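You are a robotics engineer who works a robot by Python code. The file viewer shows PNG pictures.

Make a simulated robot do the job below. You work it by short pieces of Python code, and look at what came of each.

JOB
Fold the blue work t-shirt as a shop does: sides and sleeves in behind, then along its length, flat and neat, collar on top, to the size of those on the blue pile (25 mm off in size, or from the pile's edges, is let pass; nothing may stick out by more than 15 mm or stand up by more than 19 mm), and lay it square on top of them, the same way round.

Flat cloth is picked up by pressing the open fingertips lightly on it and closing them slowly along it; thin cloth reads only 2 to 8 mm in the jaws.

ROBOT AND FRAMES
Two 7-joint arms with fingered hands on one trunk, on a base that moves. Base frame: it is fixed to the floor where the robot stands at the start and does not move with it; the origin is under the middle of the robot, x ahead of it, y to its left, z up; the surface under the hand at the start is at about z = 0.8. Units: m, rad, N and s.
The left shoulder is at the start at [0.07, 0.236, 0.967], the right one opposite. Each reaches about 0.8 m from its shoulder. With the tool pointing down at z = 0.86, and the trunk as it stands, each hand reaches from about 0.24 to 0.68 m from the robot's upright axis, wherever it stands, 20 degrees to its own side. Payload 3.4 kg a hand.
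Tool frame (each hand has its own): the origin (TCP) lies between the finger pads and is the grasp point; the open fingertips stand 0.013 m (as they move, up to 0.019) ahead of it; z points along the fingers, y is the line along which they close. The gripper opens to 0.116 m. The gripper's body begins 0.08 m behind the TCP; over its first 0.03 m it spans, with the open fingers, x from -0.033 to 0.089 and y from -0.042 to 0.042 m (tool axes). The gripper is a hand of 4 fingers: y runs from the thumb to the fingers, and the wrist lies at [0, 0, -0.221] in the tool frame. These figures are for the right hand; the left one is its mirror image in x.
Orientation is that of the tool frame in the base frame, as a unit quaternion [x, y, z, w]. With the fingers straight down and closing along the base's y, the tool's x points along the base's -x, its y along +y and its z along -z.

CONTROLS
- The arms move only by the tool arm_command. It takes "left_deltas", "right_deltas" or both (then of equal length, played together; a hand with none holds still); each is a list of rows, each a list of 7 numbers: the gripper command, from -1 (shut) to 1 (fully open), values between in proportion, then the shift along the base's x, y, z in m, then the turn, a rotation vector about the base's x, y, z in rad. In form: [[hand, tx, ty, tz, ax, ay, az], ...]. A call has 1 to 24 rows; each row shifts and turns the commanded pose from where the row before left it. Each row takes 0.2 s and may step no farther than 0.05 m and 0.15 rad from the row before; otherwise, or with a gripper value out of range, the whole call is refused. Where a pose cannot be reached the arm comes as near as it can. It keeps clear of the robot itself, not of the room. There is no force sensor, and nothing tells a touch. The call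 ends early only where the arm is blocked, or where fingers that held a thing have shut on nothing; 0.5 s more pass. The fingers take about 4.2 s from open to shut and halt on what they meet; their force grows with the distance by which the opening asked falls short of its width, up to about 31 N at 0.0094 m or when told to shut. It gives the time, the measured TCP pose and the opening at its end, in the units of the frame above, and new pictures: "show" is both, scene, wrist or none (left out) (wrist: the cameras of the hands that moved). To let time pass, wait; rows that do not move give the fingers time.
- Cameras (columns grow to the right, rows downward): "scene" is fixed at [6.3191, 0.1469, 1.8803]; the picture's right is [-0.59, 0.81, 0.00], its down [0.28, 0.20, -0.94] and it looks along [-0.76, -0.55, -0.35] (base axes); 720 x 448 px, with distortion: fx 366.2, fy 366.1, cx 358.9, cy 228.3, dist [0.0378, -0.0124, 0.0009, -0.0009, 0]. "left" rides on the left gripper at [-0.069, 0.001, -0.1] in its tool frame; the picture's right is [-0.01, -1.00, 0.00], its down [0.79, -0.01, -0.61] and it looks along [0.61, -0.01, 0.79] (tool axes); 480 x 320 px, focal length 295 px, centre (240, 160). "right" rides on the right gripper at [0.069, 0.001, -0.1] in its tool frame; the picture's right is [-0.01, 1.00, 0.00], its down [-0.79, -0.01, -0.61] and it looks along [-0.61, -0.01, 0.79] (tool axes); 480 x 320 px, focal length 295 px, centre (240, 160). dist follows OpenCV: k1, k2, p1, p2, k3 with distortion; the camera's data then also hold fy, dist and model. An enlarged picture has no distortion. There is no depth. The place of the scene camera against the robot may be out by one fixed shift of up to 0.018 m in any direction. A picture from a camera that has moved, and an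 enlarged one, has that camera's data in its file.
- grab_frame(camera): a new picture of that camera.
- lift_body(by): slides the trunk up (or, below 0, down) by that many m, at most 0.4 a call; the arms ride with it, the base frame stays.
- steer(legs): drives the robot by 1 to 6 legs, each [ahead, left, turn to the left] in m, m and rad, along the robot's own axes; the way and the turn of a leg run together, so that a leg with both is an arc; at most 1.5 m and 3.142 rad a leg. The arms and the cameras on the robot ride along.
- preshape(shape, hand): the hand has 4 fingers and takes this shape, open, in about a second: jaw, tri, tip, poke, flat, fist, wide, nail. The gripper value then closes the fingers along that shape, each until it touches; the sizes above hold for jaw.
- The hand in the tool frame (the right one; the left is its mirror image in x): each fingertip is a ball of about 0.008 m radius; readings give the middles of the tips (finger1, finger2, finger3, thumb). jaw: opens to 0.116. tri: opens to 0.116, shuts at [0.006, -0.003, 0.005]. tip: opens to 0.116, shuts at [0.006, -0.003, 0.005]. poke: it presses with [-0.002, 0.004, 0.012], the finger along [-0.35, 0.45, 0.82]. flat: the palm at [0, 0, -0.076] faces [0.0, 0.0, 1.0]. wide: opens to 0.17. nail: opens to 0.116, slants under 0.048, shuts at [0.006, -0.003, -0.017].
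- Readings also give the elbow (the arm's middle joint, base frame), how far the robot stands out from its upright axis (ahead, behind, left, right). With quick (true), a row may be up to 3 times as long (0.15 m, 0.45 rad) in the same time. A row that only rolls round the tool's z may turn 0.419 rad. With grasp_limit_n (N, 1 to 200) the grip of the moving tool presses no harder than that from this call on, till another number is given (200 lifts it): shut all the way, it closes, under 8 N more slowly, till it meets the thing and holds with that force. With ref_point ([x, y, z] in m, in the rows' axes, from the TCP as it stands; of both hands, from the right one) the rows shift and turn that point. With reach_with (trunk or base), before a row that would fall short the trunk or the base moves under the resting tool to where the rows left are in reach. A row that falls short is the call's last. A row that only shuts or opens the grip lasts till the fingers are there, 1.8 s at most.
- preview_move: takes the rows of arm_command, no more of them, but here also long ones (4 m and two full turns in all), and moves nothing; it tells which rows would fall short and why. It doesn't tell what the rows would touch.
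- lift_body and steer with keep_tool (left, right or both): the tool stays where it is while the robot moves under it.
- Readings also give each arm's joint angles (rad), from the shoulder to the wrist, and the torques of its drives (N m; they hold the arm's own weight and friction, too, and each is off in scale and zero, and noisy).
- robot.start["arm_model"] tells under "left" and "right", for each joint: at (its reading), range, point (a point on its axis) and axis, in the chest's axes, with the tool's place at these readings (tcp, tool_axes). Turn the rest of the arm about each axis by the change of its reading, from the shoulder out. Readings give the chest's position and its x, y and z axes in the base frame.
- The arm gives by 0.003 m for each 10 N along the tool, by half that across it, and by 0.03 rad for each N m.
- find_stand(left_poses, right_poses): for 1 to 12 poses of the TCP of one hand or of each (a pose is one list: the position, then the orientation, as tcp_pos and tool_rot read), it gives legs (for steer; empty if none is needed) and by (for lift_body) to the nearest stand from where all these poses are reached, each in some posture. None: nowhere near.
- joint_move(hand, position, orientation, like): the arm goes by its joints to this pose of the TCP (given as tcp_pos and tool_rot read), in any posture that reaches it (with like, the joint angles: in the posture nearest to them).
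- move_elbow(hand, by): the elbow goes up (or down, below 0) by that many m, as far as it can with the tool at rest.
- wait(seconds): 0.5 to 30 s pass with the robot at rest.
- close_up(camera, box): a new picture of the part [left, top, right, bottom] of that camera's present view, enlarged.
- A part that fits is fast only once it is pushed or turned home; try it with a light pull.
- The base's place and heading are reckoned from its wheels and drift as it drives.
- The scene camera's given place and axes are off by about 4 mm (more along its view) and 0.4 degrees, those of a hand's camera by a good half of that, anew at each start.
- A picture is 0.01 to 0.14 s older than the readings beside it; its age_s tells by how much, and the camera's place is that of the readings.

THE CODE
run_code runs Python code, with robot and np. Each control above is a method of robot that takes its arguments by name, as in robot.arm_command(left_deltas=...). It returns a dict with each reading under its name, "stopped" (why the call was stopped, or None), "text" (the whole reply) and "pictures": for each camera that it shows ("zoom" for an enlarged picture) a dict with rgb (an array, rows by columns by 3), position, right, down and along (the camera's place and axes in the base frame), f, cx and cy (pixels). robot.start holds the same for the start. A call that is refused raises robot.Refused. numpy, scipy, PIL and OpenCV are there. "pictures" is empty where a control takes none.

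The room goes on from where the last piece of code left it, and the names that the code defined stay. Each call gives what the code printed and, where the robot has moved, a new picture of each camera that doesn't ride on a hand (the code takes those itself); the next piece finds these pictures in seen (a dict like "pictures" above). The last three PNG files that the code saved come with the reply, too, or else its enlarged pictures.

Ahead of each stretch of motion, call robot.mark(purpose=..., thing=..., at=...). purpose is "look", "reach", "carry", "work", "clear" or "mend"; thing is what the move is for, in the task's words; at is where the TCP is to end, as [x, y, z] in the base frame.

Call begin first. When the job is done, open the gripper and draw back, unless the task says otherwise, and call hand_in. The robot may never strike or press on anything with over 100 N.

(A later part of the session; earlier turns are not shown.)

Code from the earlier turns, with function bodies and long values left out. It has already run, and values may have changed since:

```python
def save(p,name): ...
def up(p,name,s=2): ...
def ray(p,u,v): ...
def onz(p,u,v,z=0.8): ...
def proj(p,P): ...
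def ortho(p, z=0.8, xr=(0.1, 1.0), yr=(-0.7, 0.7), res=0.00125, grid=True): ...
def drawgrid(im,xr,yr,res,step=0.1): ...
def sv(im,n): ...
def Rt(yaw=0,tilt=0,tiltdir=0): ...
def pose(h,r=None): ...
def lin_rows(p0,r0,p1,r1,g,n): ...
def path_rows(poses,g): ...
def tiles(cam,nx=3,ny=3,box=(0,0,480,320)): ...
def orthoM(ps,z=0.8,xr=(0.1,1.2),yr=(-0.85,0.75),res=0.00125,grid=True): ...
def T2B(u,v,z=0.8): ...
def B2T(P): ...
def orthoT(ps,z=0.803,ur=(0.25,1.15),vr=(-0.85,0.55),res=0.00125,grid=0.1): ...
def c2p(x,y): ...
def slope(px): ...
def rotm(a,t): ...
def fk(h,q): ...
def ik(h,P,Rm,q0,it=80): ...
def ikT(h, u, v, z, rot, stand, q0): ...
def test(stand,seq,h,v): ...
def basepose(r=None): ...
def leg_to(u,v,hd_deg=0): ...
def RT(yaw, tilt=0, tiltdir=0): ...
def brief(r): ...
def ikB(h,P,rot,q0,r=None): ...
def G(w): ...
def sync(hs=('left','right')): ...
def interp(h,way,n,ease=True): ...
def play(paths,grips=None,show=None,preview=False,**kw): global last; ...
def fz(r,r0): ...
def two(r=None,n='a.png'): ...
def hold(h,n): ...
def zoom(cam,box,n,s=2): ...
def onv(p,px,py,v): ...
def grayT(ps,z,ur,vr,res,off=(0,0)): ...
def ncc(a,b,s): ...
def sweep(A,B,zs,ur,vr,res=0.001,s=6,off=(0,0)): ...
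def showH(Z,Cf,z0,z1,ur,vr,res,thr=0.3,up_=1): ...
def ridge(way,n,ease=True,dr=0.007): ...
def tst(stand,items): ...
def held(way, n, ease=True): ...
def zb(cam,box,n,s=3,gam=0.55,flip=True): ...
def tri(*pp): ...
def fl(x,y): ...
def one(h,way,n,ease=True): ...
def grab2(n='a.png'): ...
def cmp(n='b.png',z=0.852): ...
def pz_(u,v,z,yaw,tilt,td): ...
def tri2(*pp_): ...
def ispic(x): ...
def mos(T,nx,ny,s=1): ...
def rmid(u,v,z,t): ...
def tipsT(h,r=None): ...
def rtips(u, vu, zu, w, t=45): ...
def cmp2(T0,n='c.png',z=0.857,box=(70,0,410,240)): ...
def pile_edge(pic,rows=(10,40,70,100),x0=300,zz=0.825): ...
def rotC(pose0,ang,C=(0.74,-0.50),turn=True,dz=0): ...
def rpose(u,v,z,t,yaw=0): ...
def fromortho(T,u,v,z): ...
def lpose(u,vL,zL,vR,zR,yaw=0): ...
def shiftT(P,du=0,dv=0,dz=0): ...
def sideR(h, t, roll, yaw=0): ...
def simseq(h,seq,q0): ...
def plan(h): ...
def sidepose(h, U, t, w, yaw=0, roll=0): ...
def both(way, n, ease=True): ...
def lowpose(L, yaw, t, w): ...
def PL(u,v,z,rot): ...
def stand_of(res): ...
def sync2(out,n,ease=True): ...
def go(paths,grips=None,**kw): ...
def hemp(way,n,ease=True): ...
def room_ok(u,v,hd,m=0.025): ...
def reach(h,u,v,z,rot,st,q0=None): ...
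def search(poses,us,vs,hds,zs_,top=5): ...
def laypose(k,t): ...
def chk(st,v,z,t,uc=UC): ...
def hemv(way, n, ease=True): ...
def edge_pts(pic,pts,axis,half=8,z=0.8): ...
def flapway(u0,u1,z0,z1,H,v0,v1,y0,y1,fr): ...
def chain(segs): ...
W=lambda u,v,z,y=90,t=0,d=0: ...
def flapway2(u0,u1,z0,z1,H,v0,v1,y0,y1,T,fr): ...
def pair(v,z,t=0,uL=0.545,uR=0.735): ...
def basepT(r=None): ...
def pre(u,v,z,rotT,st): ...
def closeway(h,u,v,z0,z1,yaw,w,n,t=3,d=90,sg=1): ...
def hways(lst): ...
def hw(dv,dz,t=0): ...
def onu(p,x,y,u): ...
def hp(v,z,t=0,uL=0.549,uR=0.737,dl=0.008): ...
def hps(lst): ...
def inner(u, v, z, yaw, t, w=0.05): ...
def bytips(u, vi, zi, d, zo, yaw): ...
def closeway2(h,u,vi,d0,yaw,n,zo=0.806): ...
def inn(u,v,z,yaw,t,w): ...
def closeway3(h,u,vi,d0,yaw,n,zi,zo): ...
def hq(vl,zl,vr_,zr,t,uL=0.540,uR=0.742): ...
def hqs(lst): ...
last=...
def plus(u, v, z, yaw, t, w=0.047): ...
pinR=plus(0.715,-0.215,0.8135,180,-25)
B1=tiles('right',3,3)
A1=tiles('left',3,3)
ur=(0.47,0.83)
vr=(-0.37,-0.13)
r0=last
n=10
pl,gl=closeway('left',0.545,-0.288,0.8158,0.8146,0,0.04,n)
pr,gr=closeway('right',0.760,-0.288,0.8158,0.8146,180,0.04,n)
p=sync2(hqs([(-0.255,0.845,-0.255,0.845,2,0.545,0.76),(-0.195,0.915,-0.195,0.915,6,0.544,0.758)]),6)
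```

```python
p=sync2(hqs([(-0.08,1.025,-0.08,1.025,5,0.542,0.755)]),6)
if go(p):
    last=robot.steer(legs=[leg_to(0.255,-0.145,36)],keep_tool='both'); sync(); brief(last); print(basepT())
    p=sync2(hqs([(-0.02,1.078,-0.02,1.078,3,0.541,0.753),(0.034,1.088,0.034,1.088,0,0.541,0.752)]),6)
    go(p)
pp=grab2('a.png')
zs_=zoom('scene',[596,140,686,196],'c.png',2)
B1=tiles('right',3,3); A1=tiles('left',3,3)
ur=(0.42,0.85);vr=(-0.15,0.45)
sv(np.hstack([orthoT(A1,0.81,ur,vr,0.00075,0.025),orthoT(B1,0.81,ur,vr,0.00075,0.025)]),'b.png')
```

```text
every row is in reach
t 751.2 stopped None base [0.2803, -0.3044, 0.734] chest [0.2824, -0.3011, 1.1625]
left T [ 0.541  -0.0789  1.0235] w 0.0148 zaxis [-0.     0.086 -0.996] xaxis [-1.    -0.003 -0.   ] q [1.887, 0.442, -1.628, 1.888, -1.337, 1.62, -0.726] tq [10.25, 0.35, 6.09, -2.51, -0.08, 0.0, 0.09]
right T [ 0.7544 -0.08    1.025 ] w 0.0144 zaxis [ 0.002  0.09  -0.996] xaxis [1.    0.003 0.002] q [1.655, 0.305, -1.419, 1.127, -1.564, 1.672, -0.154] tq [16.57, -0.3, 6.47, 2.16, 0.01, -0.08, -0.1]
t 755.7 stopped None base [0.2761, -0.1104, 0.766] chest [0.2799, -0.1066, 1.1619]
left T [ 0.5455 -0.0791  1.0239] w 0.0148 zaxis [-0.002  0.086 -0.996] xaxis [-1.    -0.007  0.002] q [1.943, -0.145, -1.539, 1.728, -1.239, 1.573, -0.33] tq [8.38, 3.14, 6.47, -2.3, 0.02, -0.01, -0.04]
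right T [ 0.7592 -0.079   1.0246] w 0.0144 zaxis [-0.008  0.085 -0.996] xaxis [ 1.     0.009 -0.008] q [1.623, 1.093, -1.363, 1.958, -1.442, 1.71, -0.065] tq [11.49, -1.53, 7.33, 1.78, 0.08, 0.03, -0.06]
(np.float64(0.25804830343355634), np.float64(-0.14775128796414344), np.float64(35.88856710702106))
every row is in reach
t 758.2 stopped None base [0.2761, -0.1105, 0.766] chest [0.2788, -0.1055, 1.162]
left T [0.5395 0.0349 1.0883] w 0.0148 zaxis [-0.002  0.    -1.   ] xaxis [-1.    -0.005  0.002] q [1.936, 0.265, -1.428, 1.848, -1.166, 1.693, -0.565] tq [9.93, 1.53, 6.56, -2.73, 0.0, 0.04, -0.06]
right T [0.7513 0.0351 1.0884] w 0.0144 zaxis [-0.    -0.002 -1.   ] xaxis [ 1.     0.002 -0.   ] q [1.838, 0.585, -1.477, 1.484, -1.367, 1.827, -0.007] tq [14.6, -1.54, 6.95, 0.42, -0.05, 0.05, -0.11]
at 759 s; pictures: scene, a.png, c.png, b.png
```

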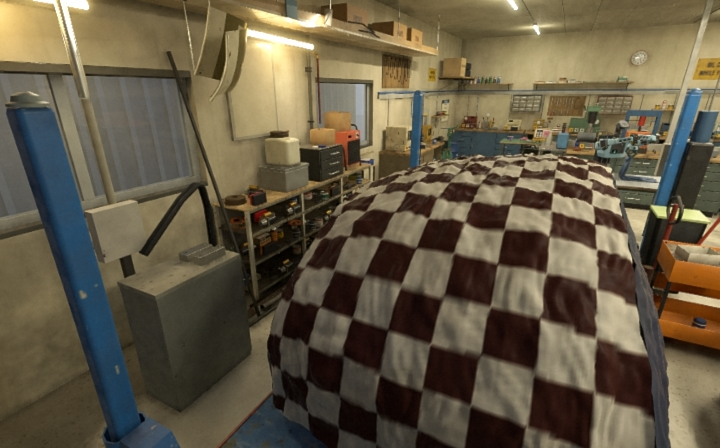

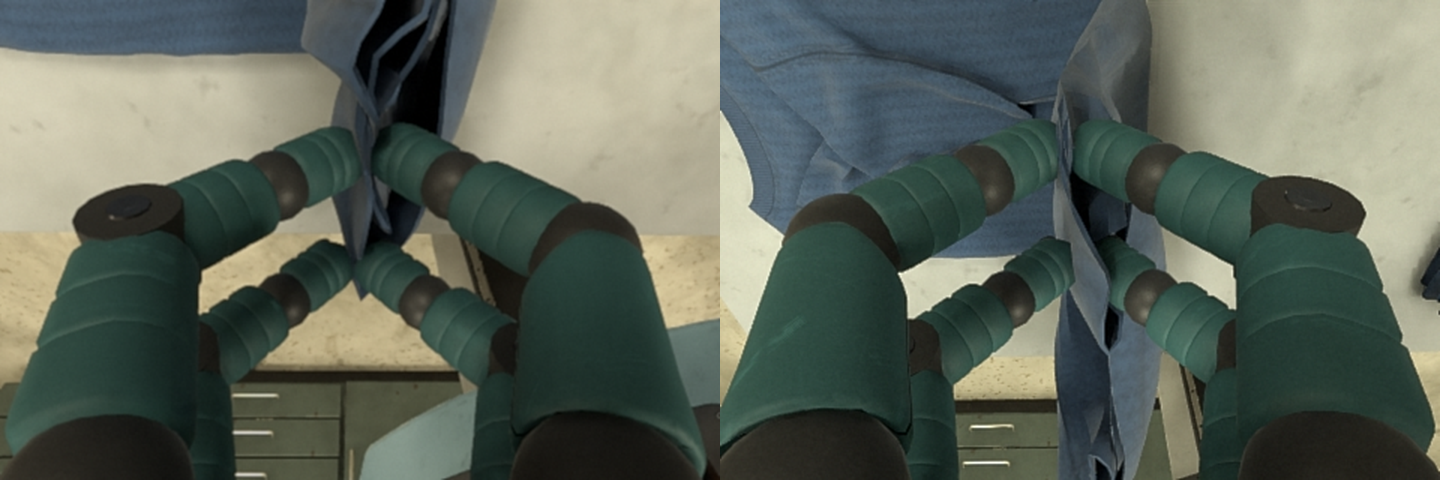

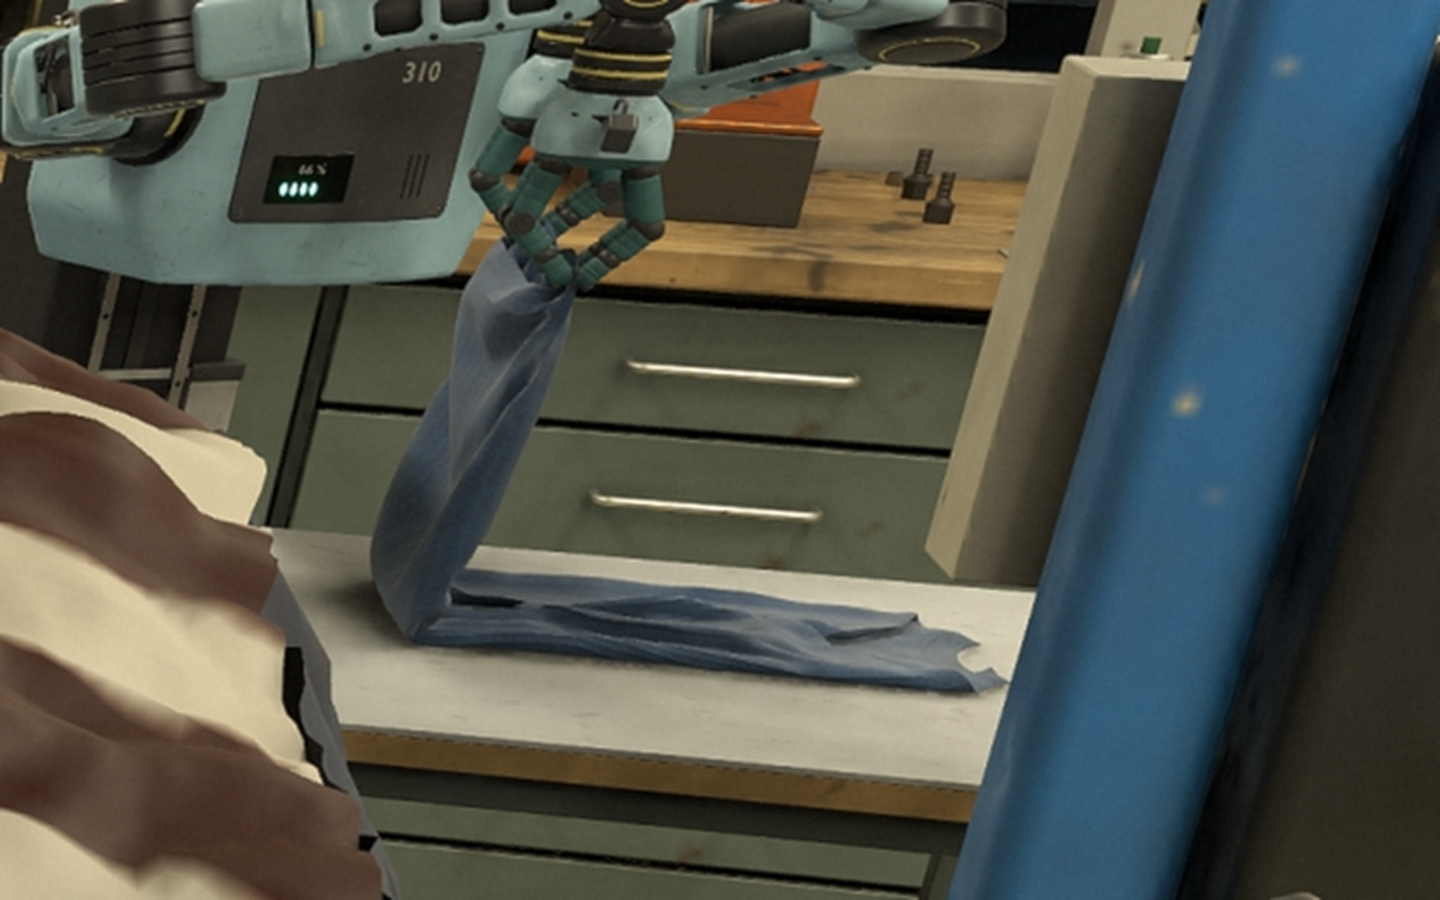

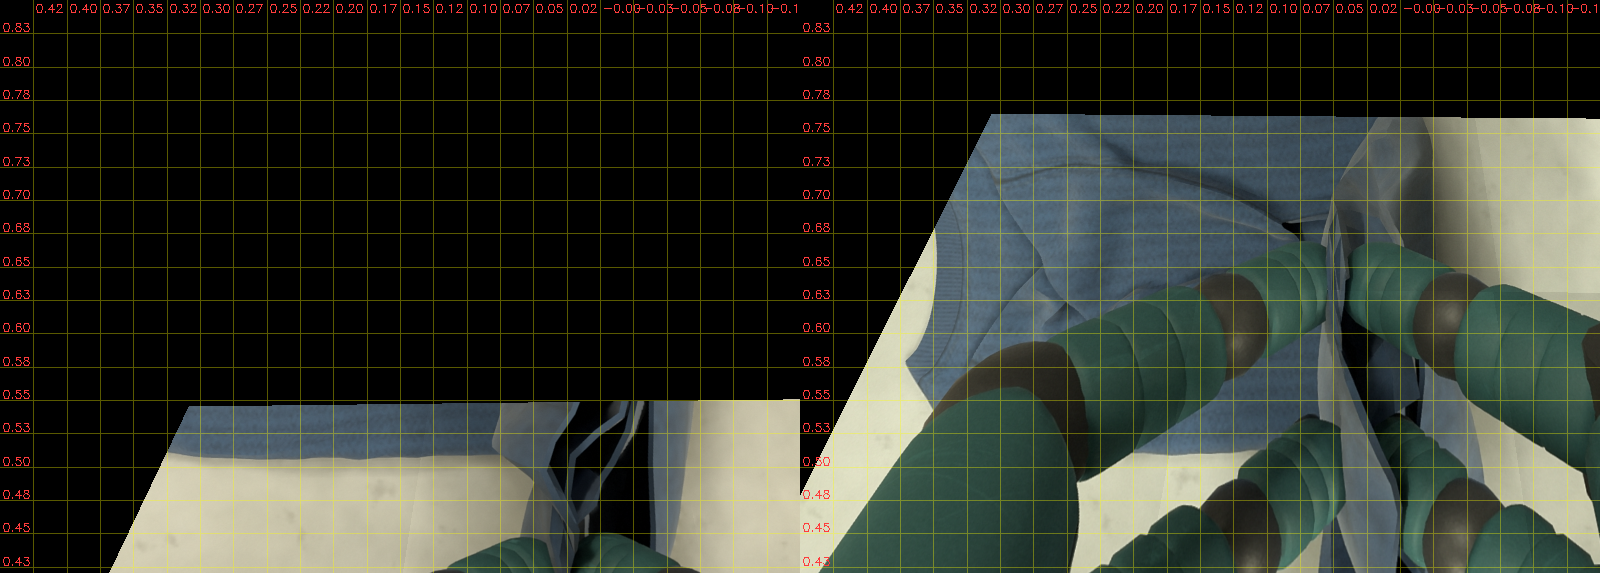

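```python
brief(last)
zs_=zoom('scene',[606,150,676,194],'c.png',2)
z0=robot.close_up(camera='scene',box=[596,140,686,196])['pictures']['zoom']
for n_,x,y,u in(('far tip',1008,682,0.73),('far sh',976,692,0.775),('fold far',412,638,0.775),('near tip',980,643,0.578),('near sh',917,614,0.51),('fold near?',370,555,0.54)):
    print(n_,onu(z0,x/2,y/2,u))
```

```text
t 758.2 stopped None base [0.2761, -0.1105, 0.766] chest [0.2788, -0.1055, 1.162]
left T [0.5395 0.0349 1.0883] w 0.0148 zaxis [-0.002  0.    -1.   ] xaxis [-1.    -0.005  0.002] q [1.936, 0.265, -1.428, 1.848, -1.166, 1.693, -0.565] tq [9.93, 1.53, 6.56, -2.73, 0.0, 0.04, -0.06]
right T [0.7513 0.0351 1.0884] w 0.0144 zaxis [-0.    -0.002 -1.   ] xaxis [ 1.     0.002 -0.   ] q [1.838, 0.585, -1.477, 1.484, -1.367, 1.827, -0.007] tq [14.6, -1.54, 6.95, 0.42, -0.05, 0.05, -0.11]
far tip [0.73  0.391 0.848]
far sh [0.775 0.365 0.847]
fold far [0.775 0.012 0.85 ]
near tip [0.578 0.398 0.848]
near sh [0.51  0.367 0.854]
fold near? [0.54  0.003 0.869]
at 764 s; pictures: c.png
```

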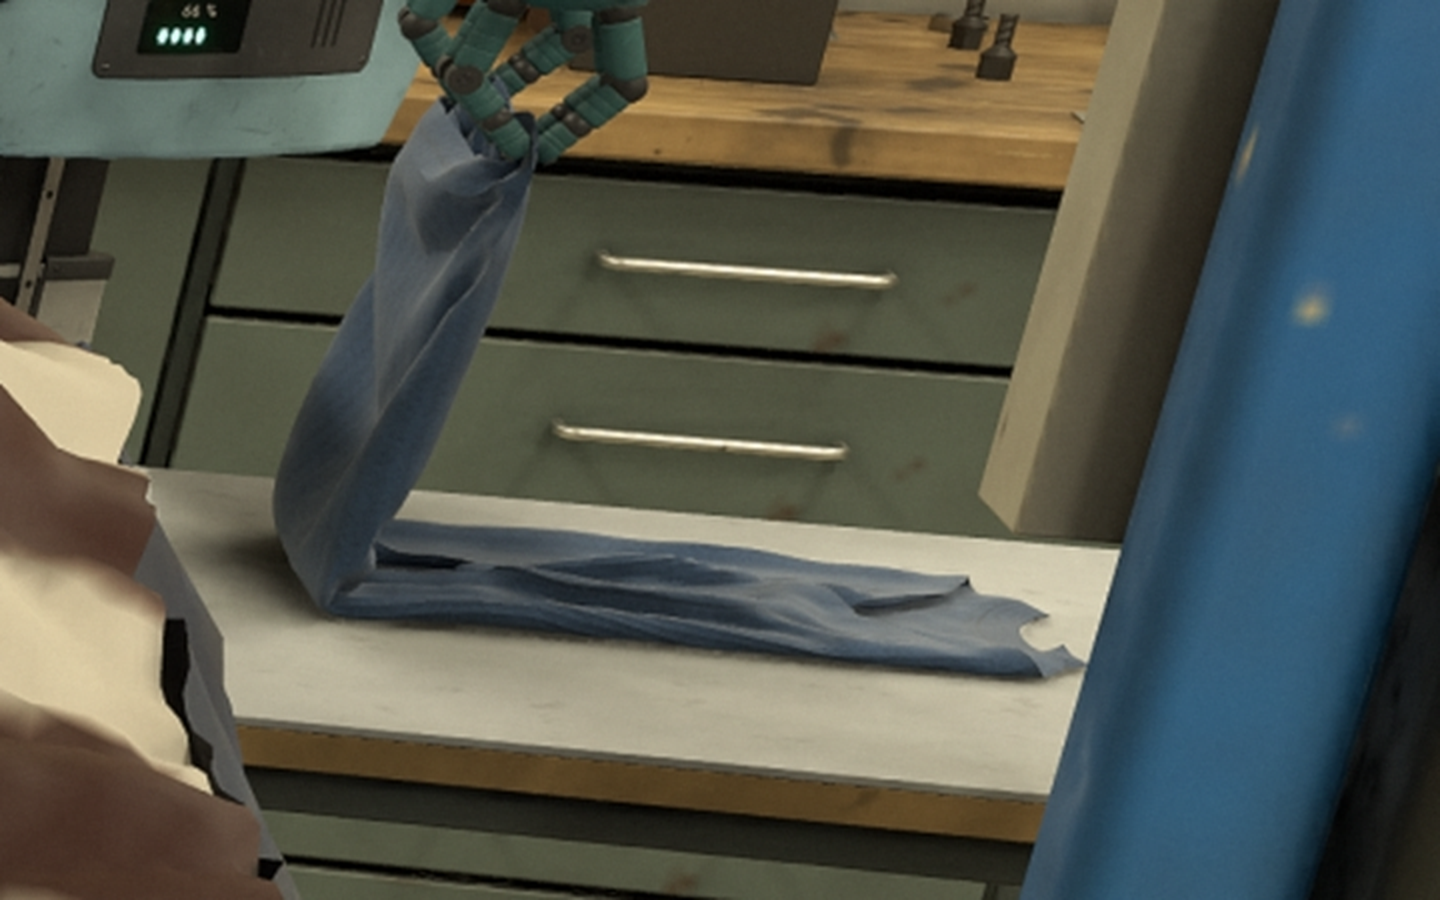

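```python
p=sync2(hqs([(0.07,1.092,0.07,1.09,0,0.541,0.752),(0.125,1.07,0.125,1.066,0,0.541,0.752)]),5)
go(p)
zs_=zoom('scene',[606,150,676,194],'c.png',2)
B1=tiles('right',3,3); A1=tiles('left',3,3)
ur=(0.42,0.85);vr=(-0.15,0.45)
sv(np.hstack([orthoT(A1,0.815,ur,vr,0.00075,0.025),orthoT(B1,0.815,ur,vr,0.00075,0.025)]),'b.png')
```

```text
every row is in reach
t 768.2 stopped None base [0.2761, -0.1105, 0.766] chest [0.2784, -0.1046, 1.162]
left T [0.5396 0.1266 1.0709] w 0.0148 zaxis [-0.002  0.    -1.   ] xaxis [-1.    -0.005  0.002] q [1.862, 0.506, -1.459, 1.885, -1.25, 1.726, -0.78] tq [10.81, 0.02, 6.05, -2.45, 0.08, 0.04, -0.04]
right T [0.7505 0.1273 1.0665] w 0.0144 zaxis [ 0.002 -0.002 -1.   ] xaxis [1.    0.002 0.002] q [1.798, 0.239, -1.517, 1.059, -1.431, 1.772, -0.101] tq [16.48, 0.07, 6.16, 1.23, -0.02, 0.03, -0.09]
at 769 s; pictures: scene, c.png, b.png
```

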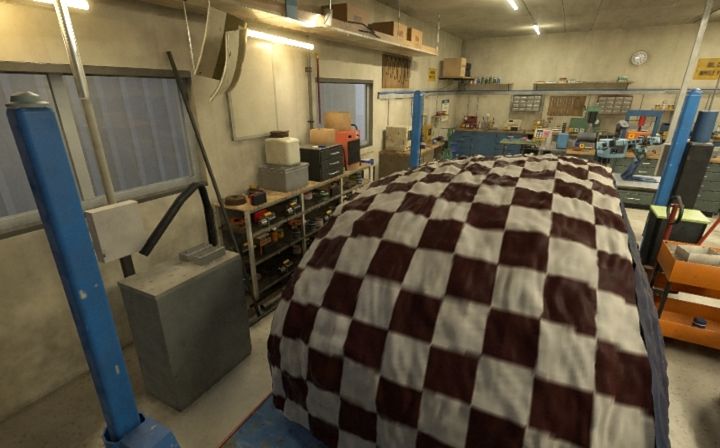

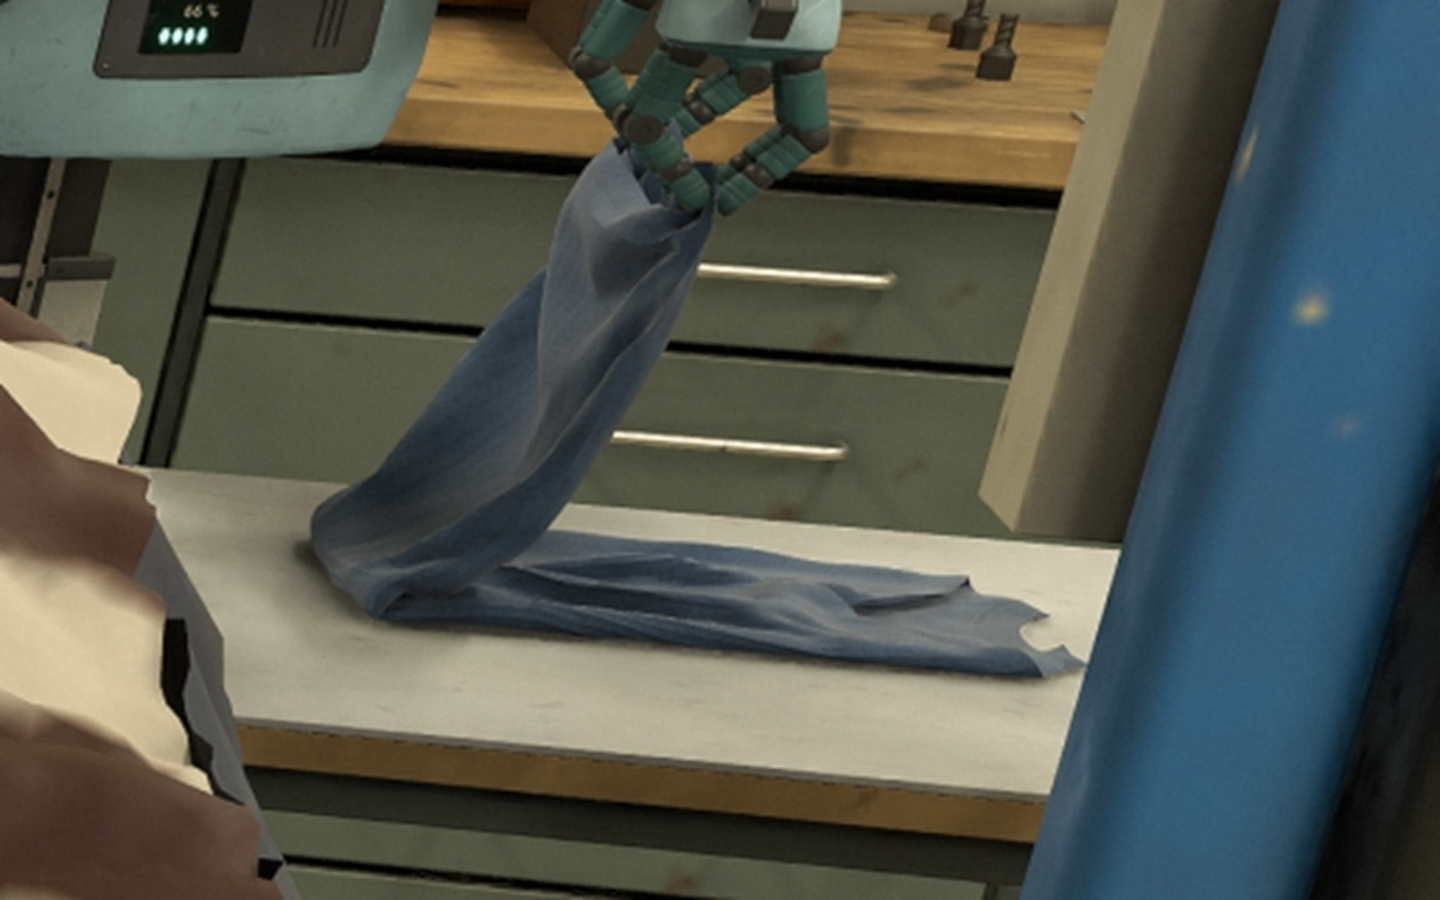

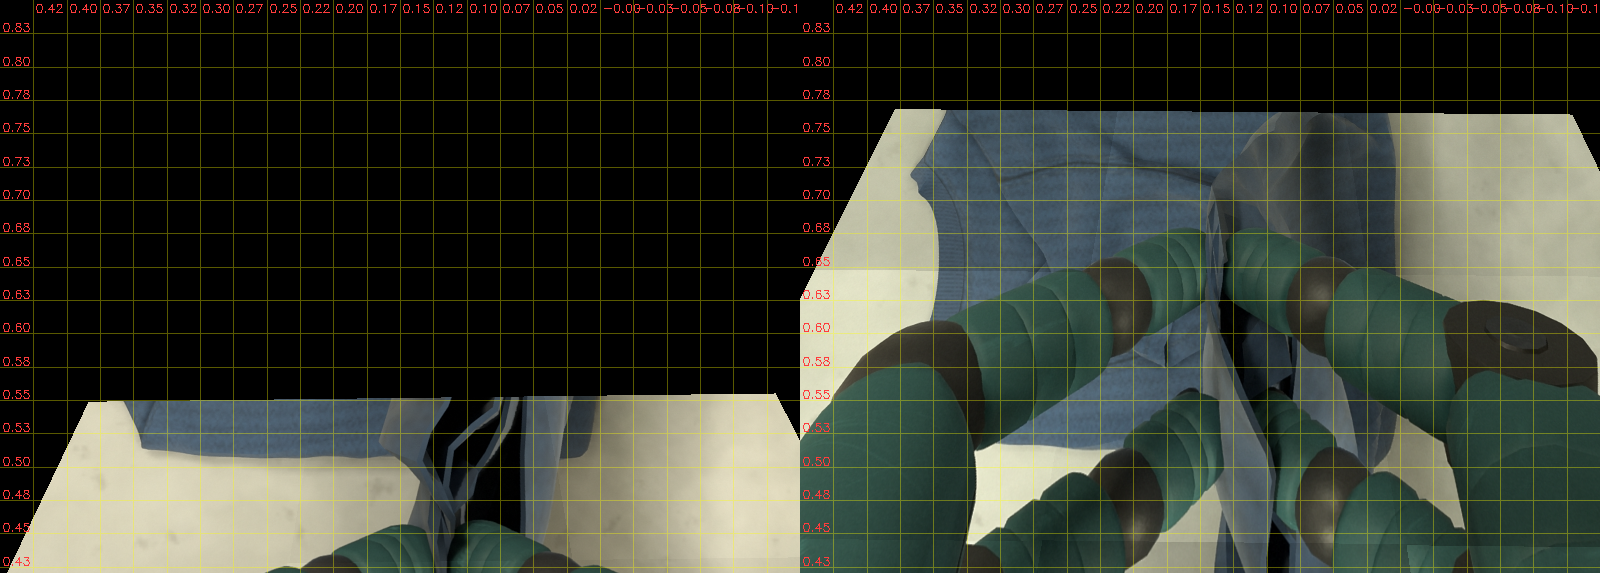

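```python
p=sync2(hqs([(0.14,1.035,0.14,1.033,0,0.541,0.752),(0.155,0.99,0.155,0.99,0,0.541,0.752)]),4)
if go(p):
    last=robot.steer(legs=[leg_to(0.252,0.06,41)],keep_tool='both'); sync(); brief(last); print(basepT())
    if not last['stopped']:
        p=sync2(hqs([(0.195,0.945,0.195,0.945,-8,0.541,0.752),(0.24,0.89,0.24,0.89,-16,0.541,0.752),(0.268,0.85,0.268,0.85,-22,0.541,0.752)]),8)
        go(p)
pp=grab2('a.png')
zs_=zoom('scene',[606,150,676,194],'c.png',2)
```

```text
every row is in reach
t 770.0 stopped None base [0.2761, -0.1105, 0.766] chest [0.2783, -0.1042, 1.1617]
left T [0.5396 0.1565 0.9909] w 0.0148 zaxis [-0.002  0.    -1.   ] xaxis [-1.    -0.005  0.002] q [1.742, 0.599, -1.587, 1.953, -1.412, 1.593, -0.843] tq [9.89, 0.49, 6.65, -1.32, -0.01, -0.12, 0.02]
right T [0.7507 0.1564 0.9904] w 0.0144 zaxis [-0.    -0.004 -1.   ] xaxis [ 1.     0.002 -0.   ] q [1.676, 0.148, -1.574, 0.962, -1.496, 1.641, -0.126] tq [16.39, 0.16, 5.67, 1.65, -0.13, -0.06, -0.11]
t 774.8 stopped None base [0.2354, 0.0957, 0.863] chest [0.2431, 0.0977, 1.1631]
left T [0.5402 0.1542 0.9904] w 0.0148 zaxis [ 0.002 -0.006 -1.   ] xaxis [-1.    -0.005 -0.002] q [1.754, -0.099, -1.538, 1.758, -1.389, 1.543, -0.429] tq [8.77, 1.87, 6.86, -1.43, 0.02, -0.07, -0.06]
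right T [0.751  0.1547 0.9905] w 0.0144 zaxis [ 0.002  0.004 -1.   ] xaxis [1.    0.007 0.002] q [1.695, 1.117, -1.555, 1.972, -1.475, 1.663, 0.003] tq [10.51, -1.93, 6.92, 1.06, -0.07, 0.06, -0.09]
(np.float64(0.24642796914364393), np.float64(0.06200730621256888), np.float64(41.44625771979005))
every row is in reach
t 777.2 stopped None base [0.2354, 0.0956, 0.863] chest [0.2426, 0.0997, 1.1631]
left T [0.5406 0.2688 0.8501] w 0.0144 zaxis [ 0.005 -0.373 -0.928] xaxis [-1.     0.002 -0.006] q [1.365, 0.403, -1.679, 1.78, -1.487, 1.194, -0.974] tq [9.96, 0.08, 6.13, 0.71, 0.26, -0.26, -0.07]
right T [0.7513 0.2689 0.8499] w 0.0144 zaxis [-0.002 -0.372 -0.928] xaxis [ 1.     0.    -0.003] q [1.457, 0.347, -1.742, 1.124, -1.6, 1.714, -0.059] tq [16.62, -0.24, 6.05, 2.14, -0.07, 0.4, -0.05]
at 777 s; pictures: scene, a.png, c.png
```

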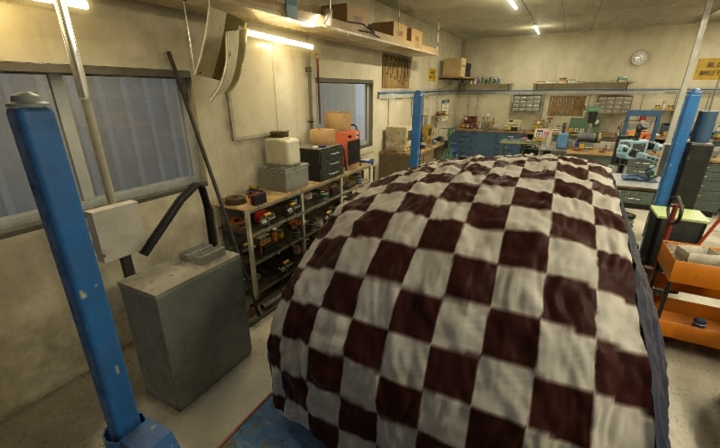

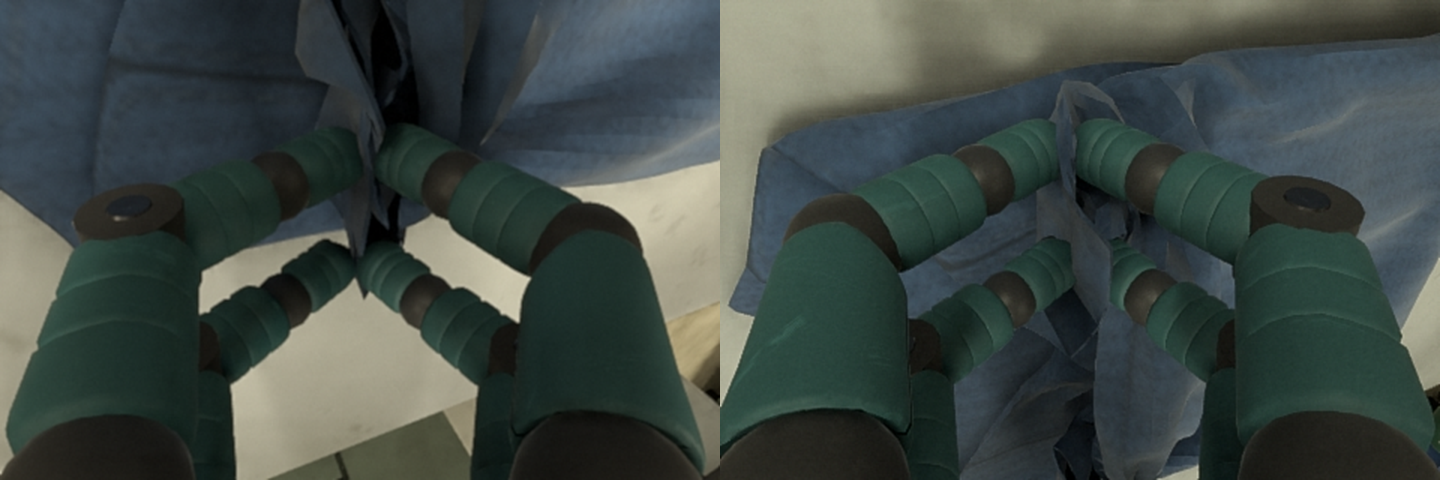

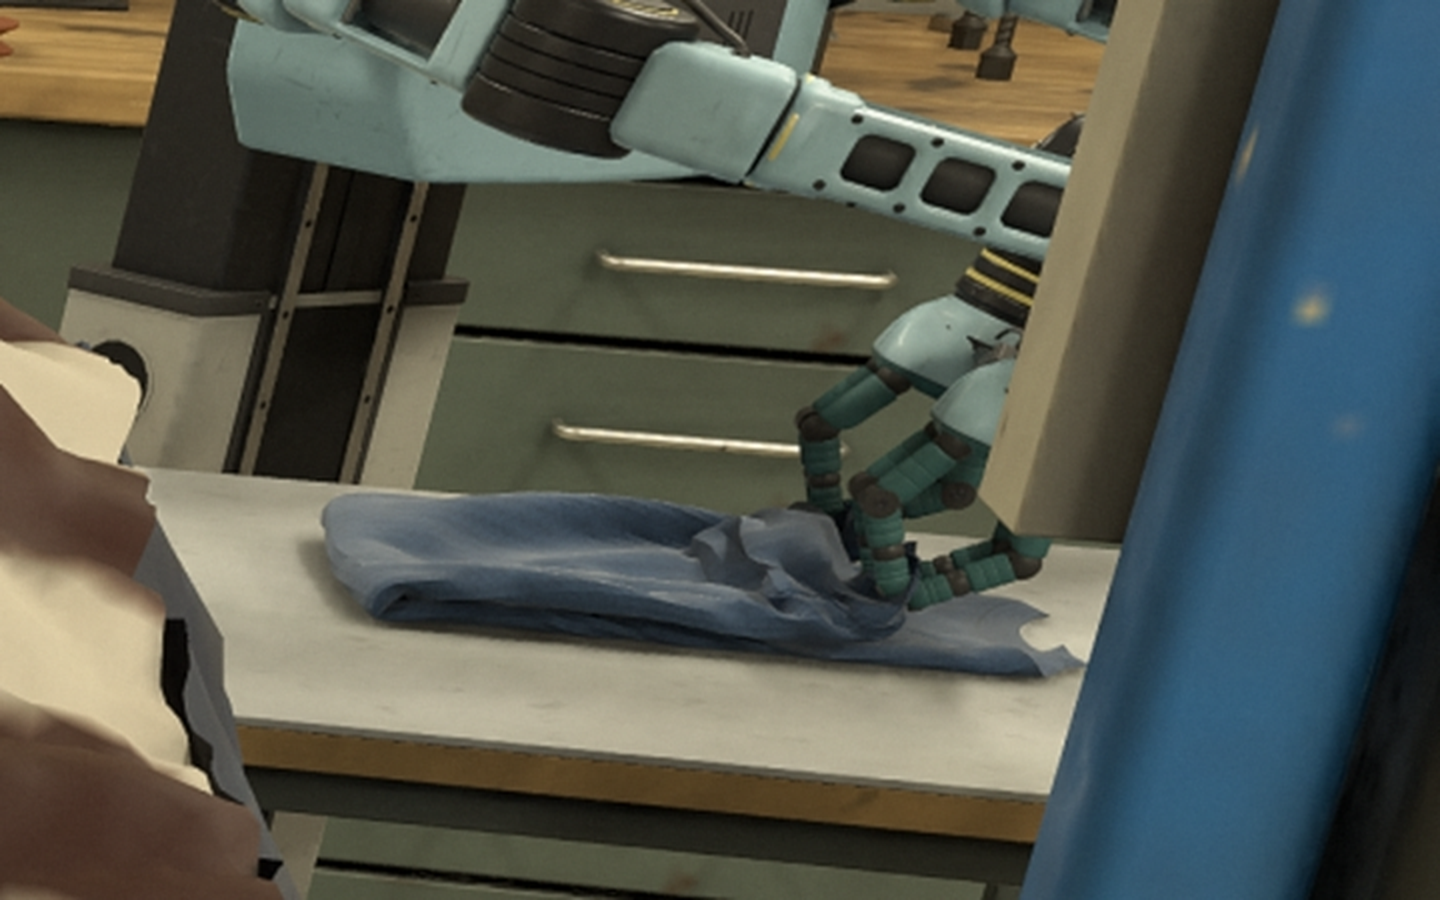

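```python
p=sync2(hqs([(0.29,0.84,0.29,0.84,-22,0.540,0.752),(0.302,0.832,0.302,0.832,-22,0.540,0.752)]),5)
go(p)
pp=grab2('a.png')
zs_=zoom('scene',[606,150,676,194],'c.png',2)
```

```text
every row is in reach
t 778.7 stopped None base [0.2354, 0.0956, 0.863] chest [0.2423, 0.1, 1.1631]
left T [0.5394 0.3031 0.8322] w 0.0144 zaxis [-0.003 -0.378 -0.926] xaxis [-1.     0.001  0.003] q [1.335, 0.456, -1.682, 1.717, -1.47, 1.197, -1.094] tq [10.5, 0.2, 6.39, 0.95, 0.25, -0.25, -0.02]
right T [0.751  0.3034 0.8321] w 0.0144 zaxis [ 0.    -0.38  -0.925] xaxis [ 1.    -0.003  0.002] q [1.414, 0.152, -1.751, 0.824, -1.613, 1.696, -0.161] tq [16.72, -1.32, 4.86, 1.93, -0.16, 0.3, -0.03]
at 779 s; pictures: scene, a.png, c.png
```

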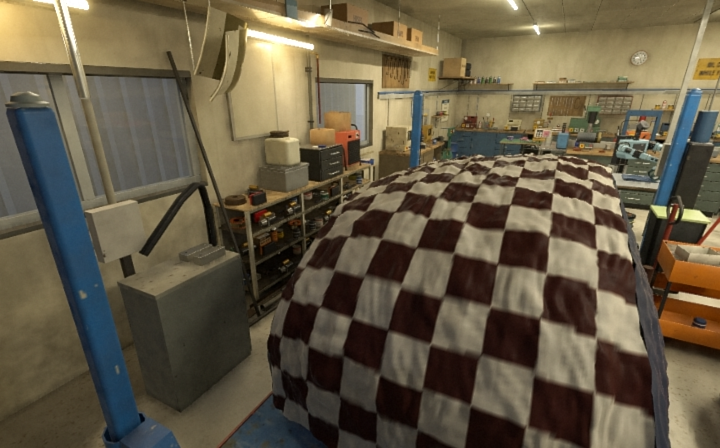

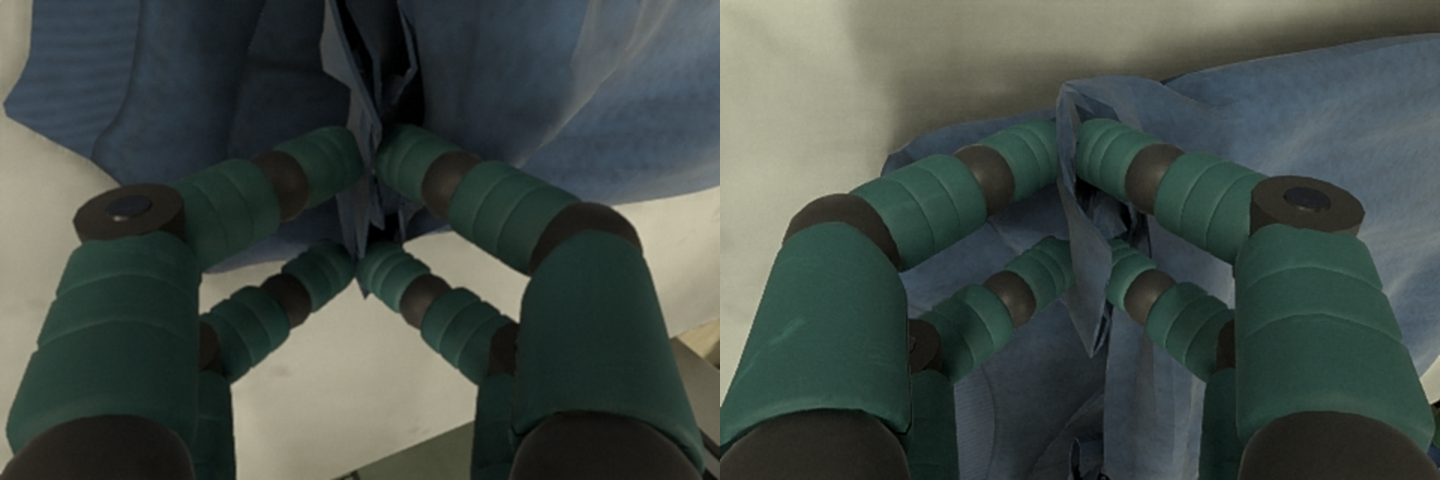

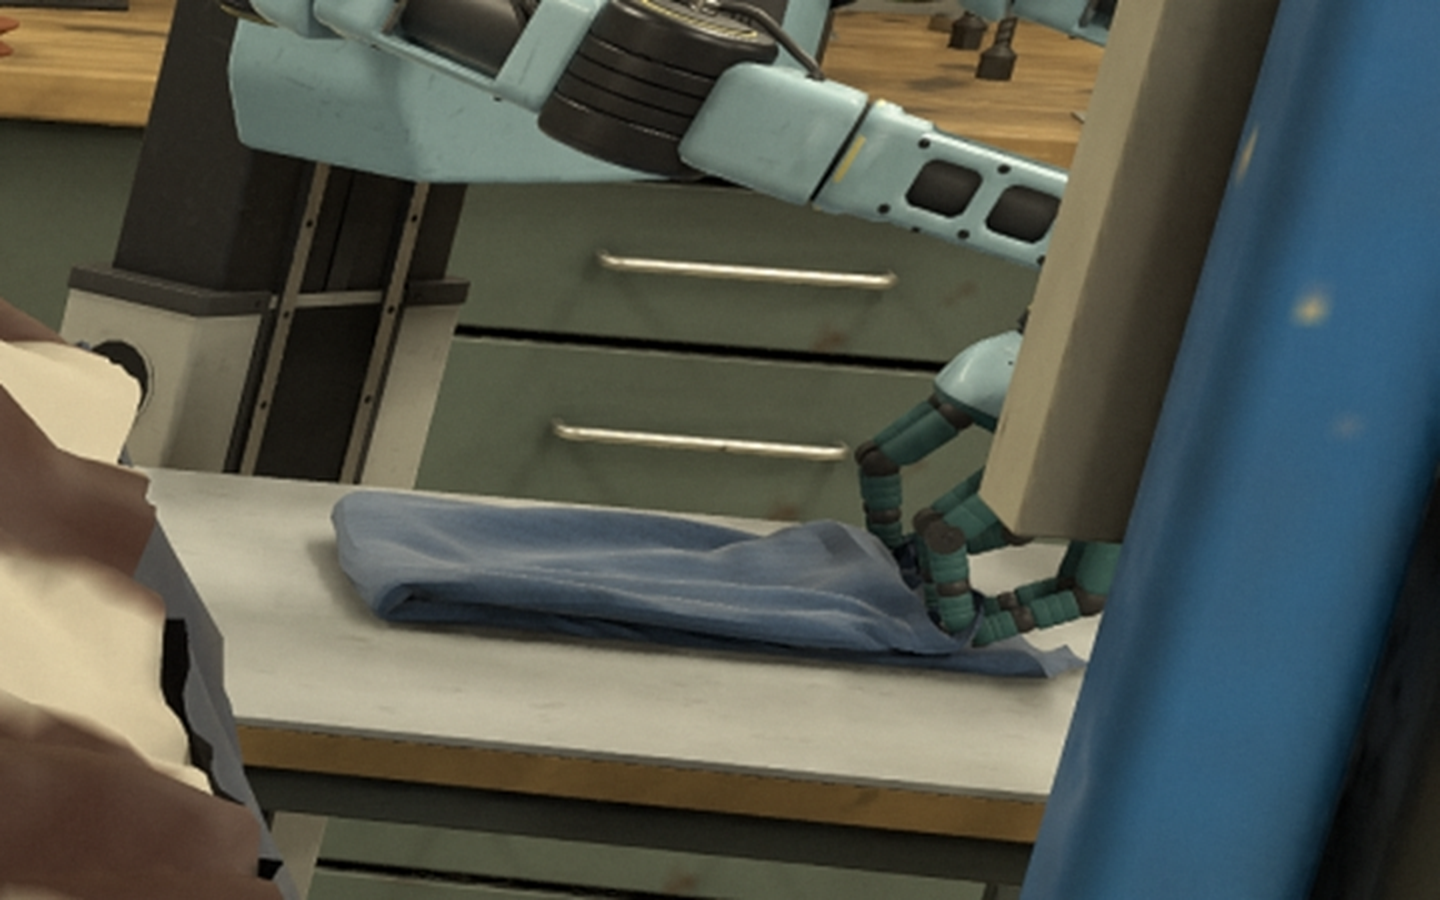

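```python
p=chain([(hqs([(0.304,0.832,0.304,0.832,-20,0.540,0.752)]),3,False),
         (hqs([(0.316,0.833,0.316,0.833,-10,0.540,0.752)]),4,False)])
g=[G(0.018+0.002*i) for i in range(7)]
go(p,{'left':g,'right':g})
pp=grab2('b.png')
if min(last['left_width'],last['right_width'])>0.022:
    p=sync2(hqs([(0.345,0.834,0.345,0.834,0,0.540,0.752),(0.345,0.865,0.345,0.865,0,0.540,0.752),(0.32,0.885,0.32,0.885,0,0.540,0.752)]),7)
    go(p,{'left':G(0.06),'right':G(0.06)})
pp=grab2('a.png')
zs_=zoom('scene',[606,150,676,194],'c.png',2)
```

```text
every row is in reach
t 780.9 stopped None base [0.2354, 0.0956, 0.863] chest [0.2426, 0.0997, 1.1631]
left T [0.5396 0.3173 0.833 ] w 0.0292 zaxis [ 0.003 -0.176 -0.984] xaxis [-1.     0.003 -0.004] q [1.421, 0.405, -1.751, 1.773, -1.62, 1.257, -0.929] tq [11.25, -0.45, 6.17, 0.03, 0.06, -0.03, 0.03]
right T [0.7514 0.3175 0.833 ] w 0.0299 zaxis [ 0.002 -0.176 -0.984] xaxis [1.    0.001 0.002] q [1.424, 0.325, -1.698, 1.089, -1.632, 1.525, -0.072] tq [16.54, -0.38, 6.15, 2.37, -0.05, 0.15, -0.06]
every row is in reach
t 782.9 stopped None base [0.2354, 0.0956, 0.863] chest [0.2426, 0.0999, 1.1631]
left T [0.5401 0.3212 0.8846] w 0.0594 zaxis [ 0.004 -0.002 -1.   ] xaxis [-1.     0.002 -0.004] q [1.557, 0.346, -1.728, 1.85, -1.634, 1.415, -0.784] tq [10.87, -0.59, 6.7, -0.27, 0.16, -0.02, -0.05]
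right T [0.7514 0.3211 0.8844] w 0.0594 zaxis [ 0.004 -0.002 -1.   ] xaxis [1.    0.    0.004] q [1.491, 0.506, -1.625, 1.354, -1.627, 1.464, 0.003] tq [15.99, -1.05, 7.05, 1.82, 0.1, 0.17, -0.16]
at 783 s; pictures: scene, b.png, a.png, c.png
```

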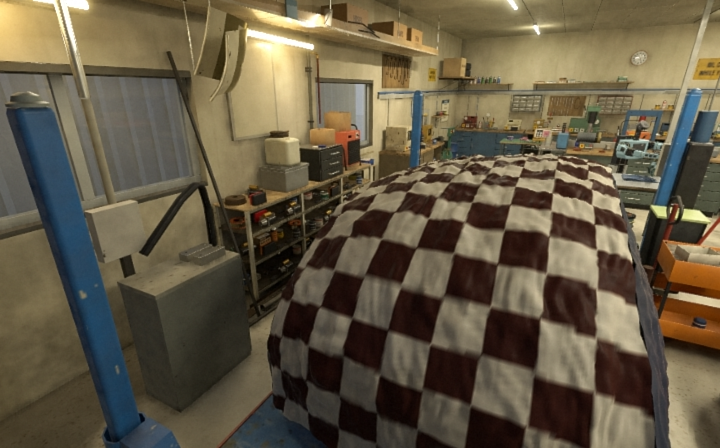

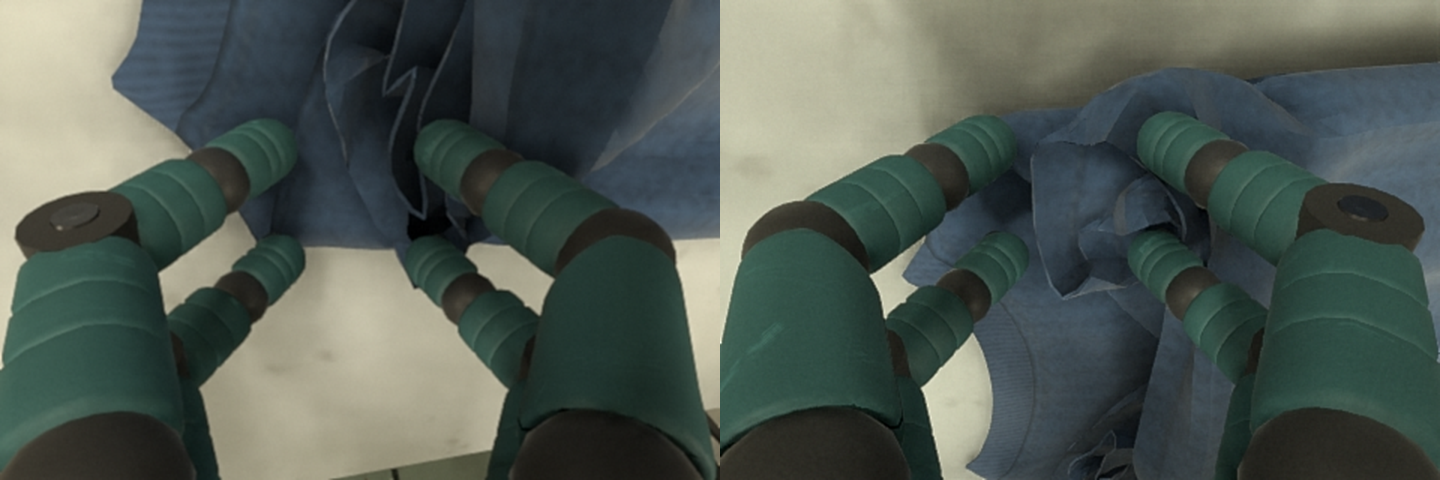

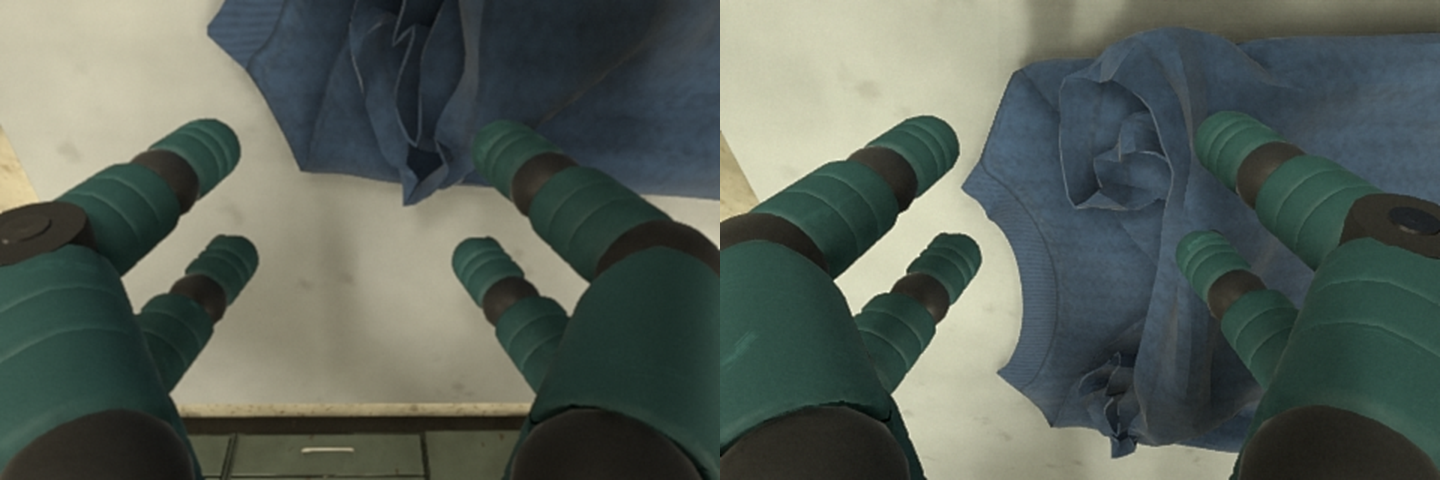

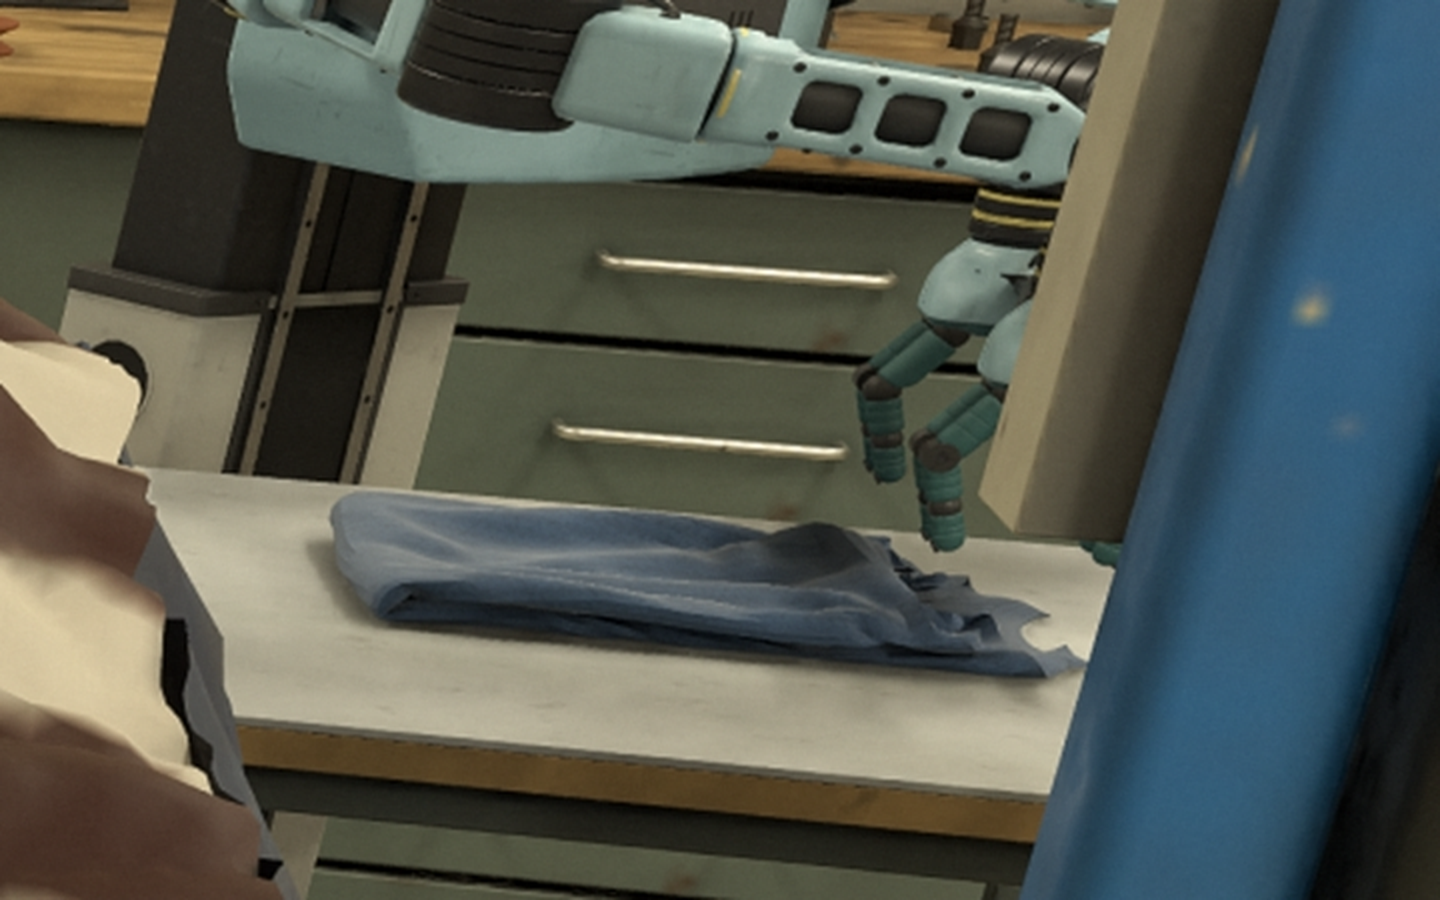

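```python
B1=tiles('right',3,3); A1=tiles('left',3,3)
ur=(0.47,0.81);vr=(0.15,0.40)
sv(np.hstack([orthoT(A1,0.815,ur,vr,0.000333,0.025),orthoT(B1,0.815,ur,vr,0.000333,0.025)]),'b.png')
z2=zoom('right',[130,0,400,320],'a.png',3)
z3=zoom('scene',[636,164,666,186],'c.png',2)
```

```text
at 783 s; pictures: b.png, a.png, c.png
```

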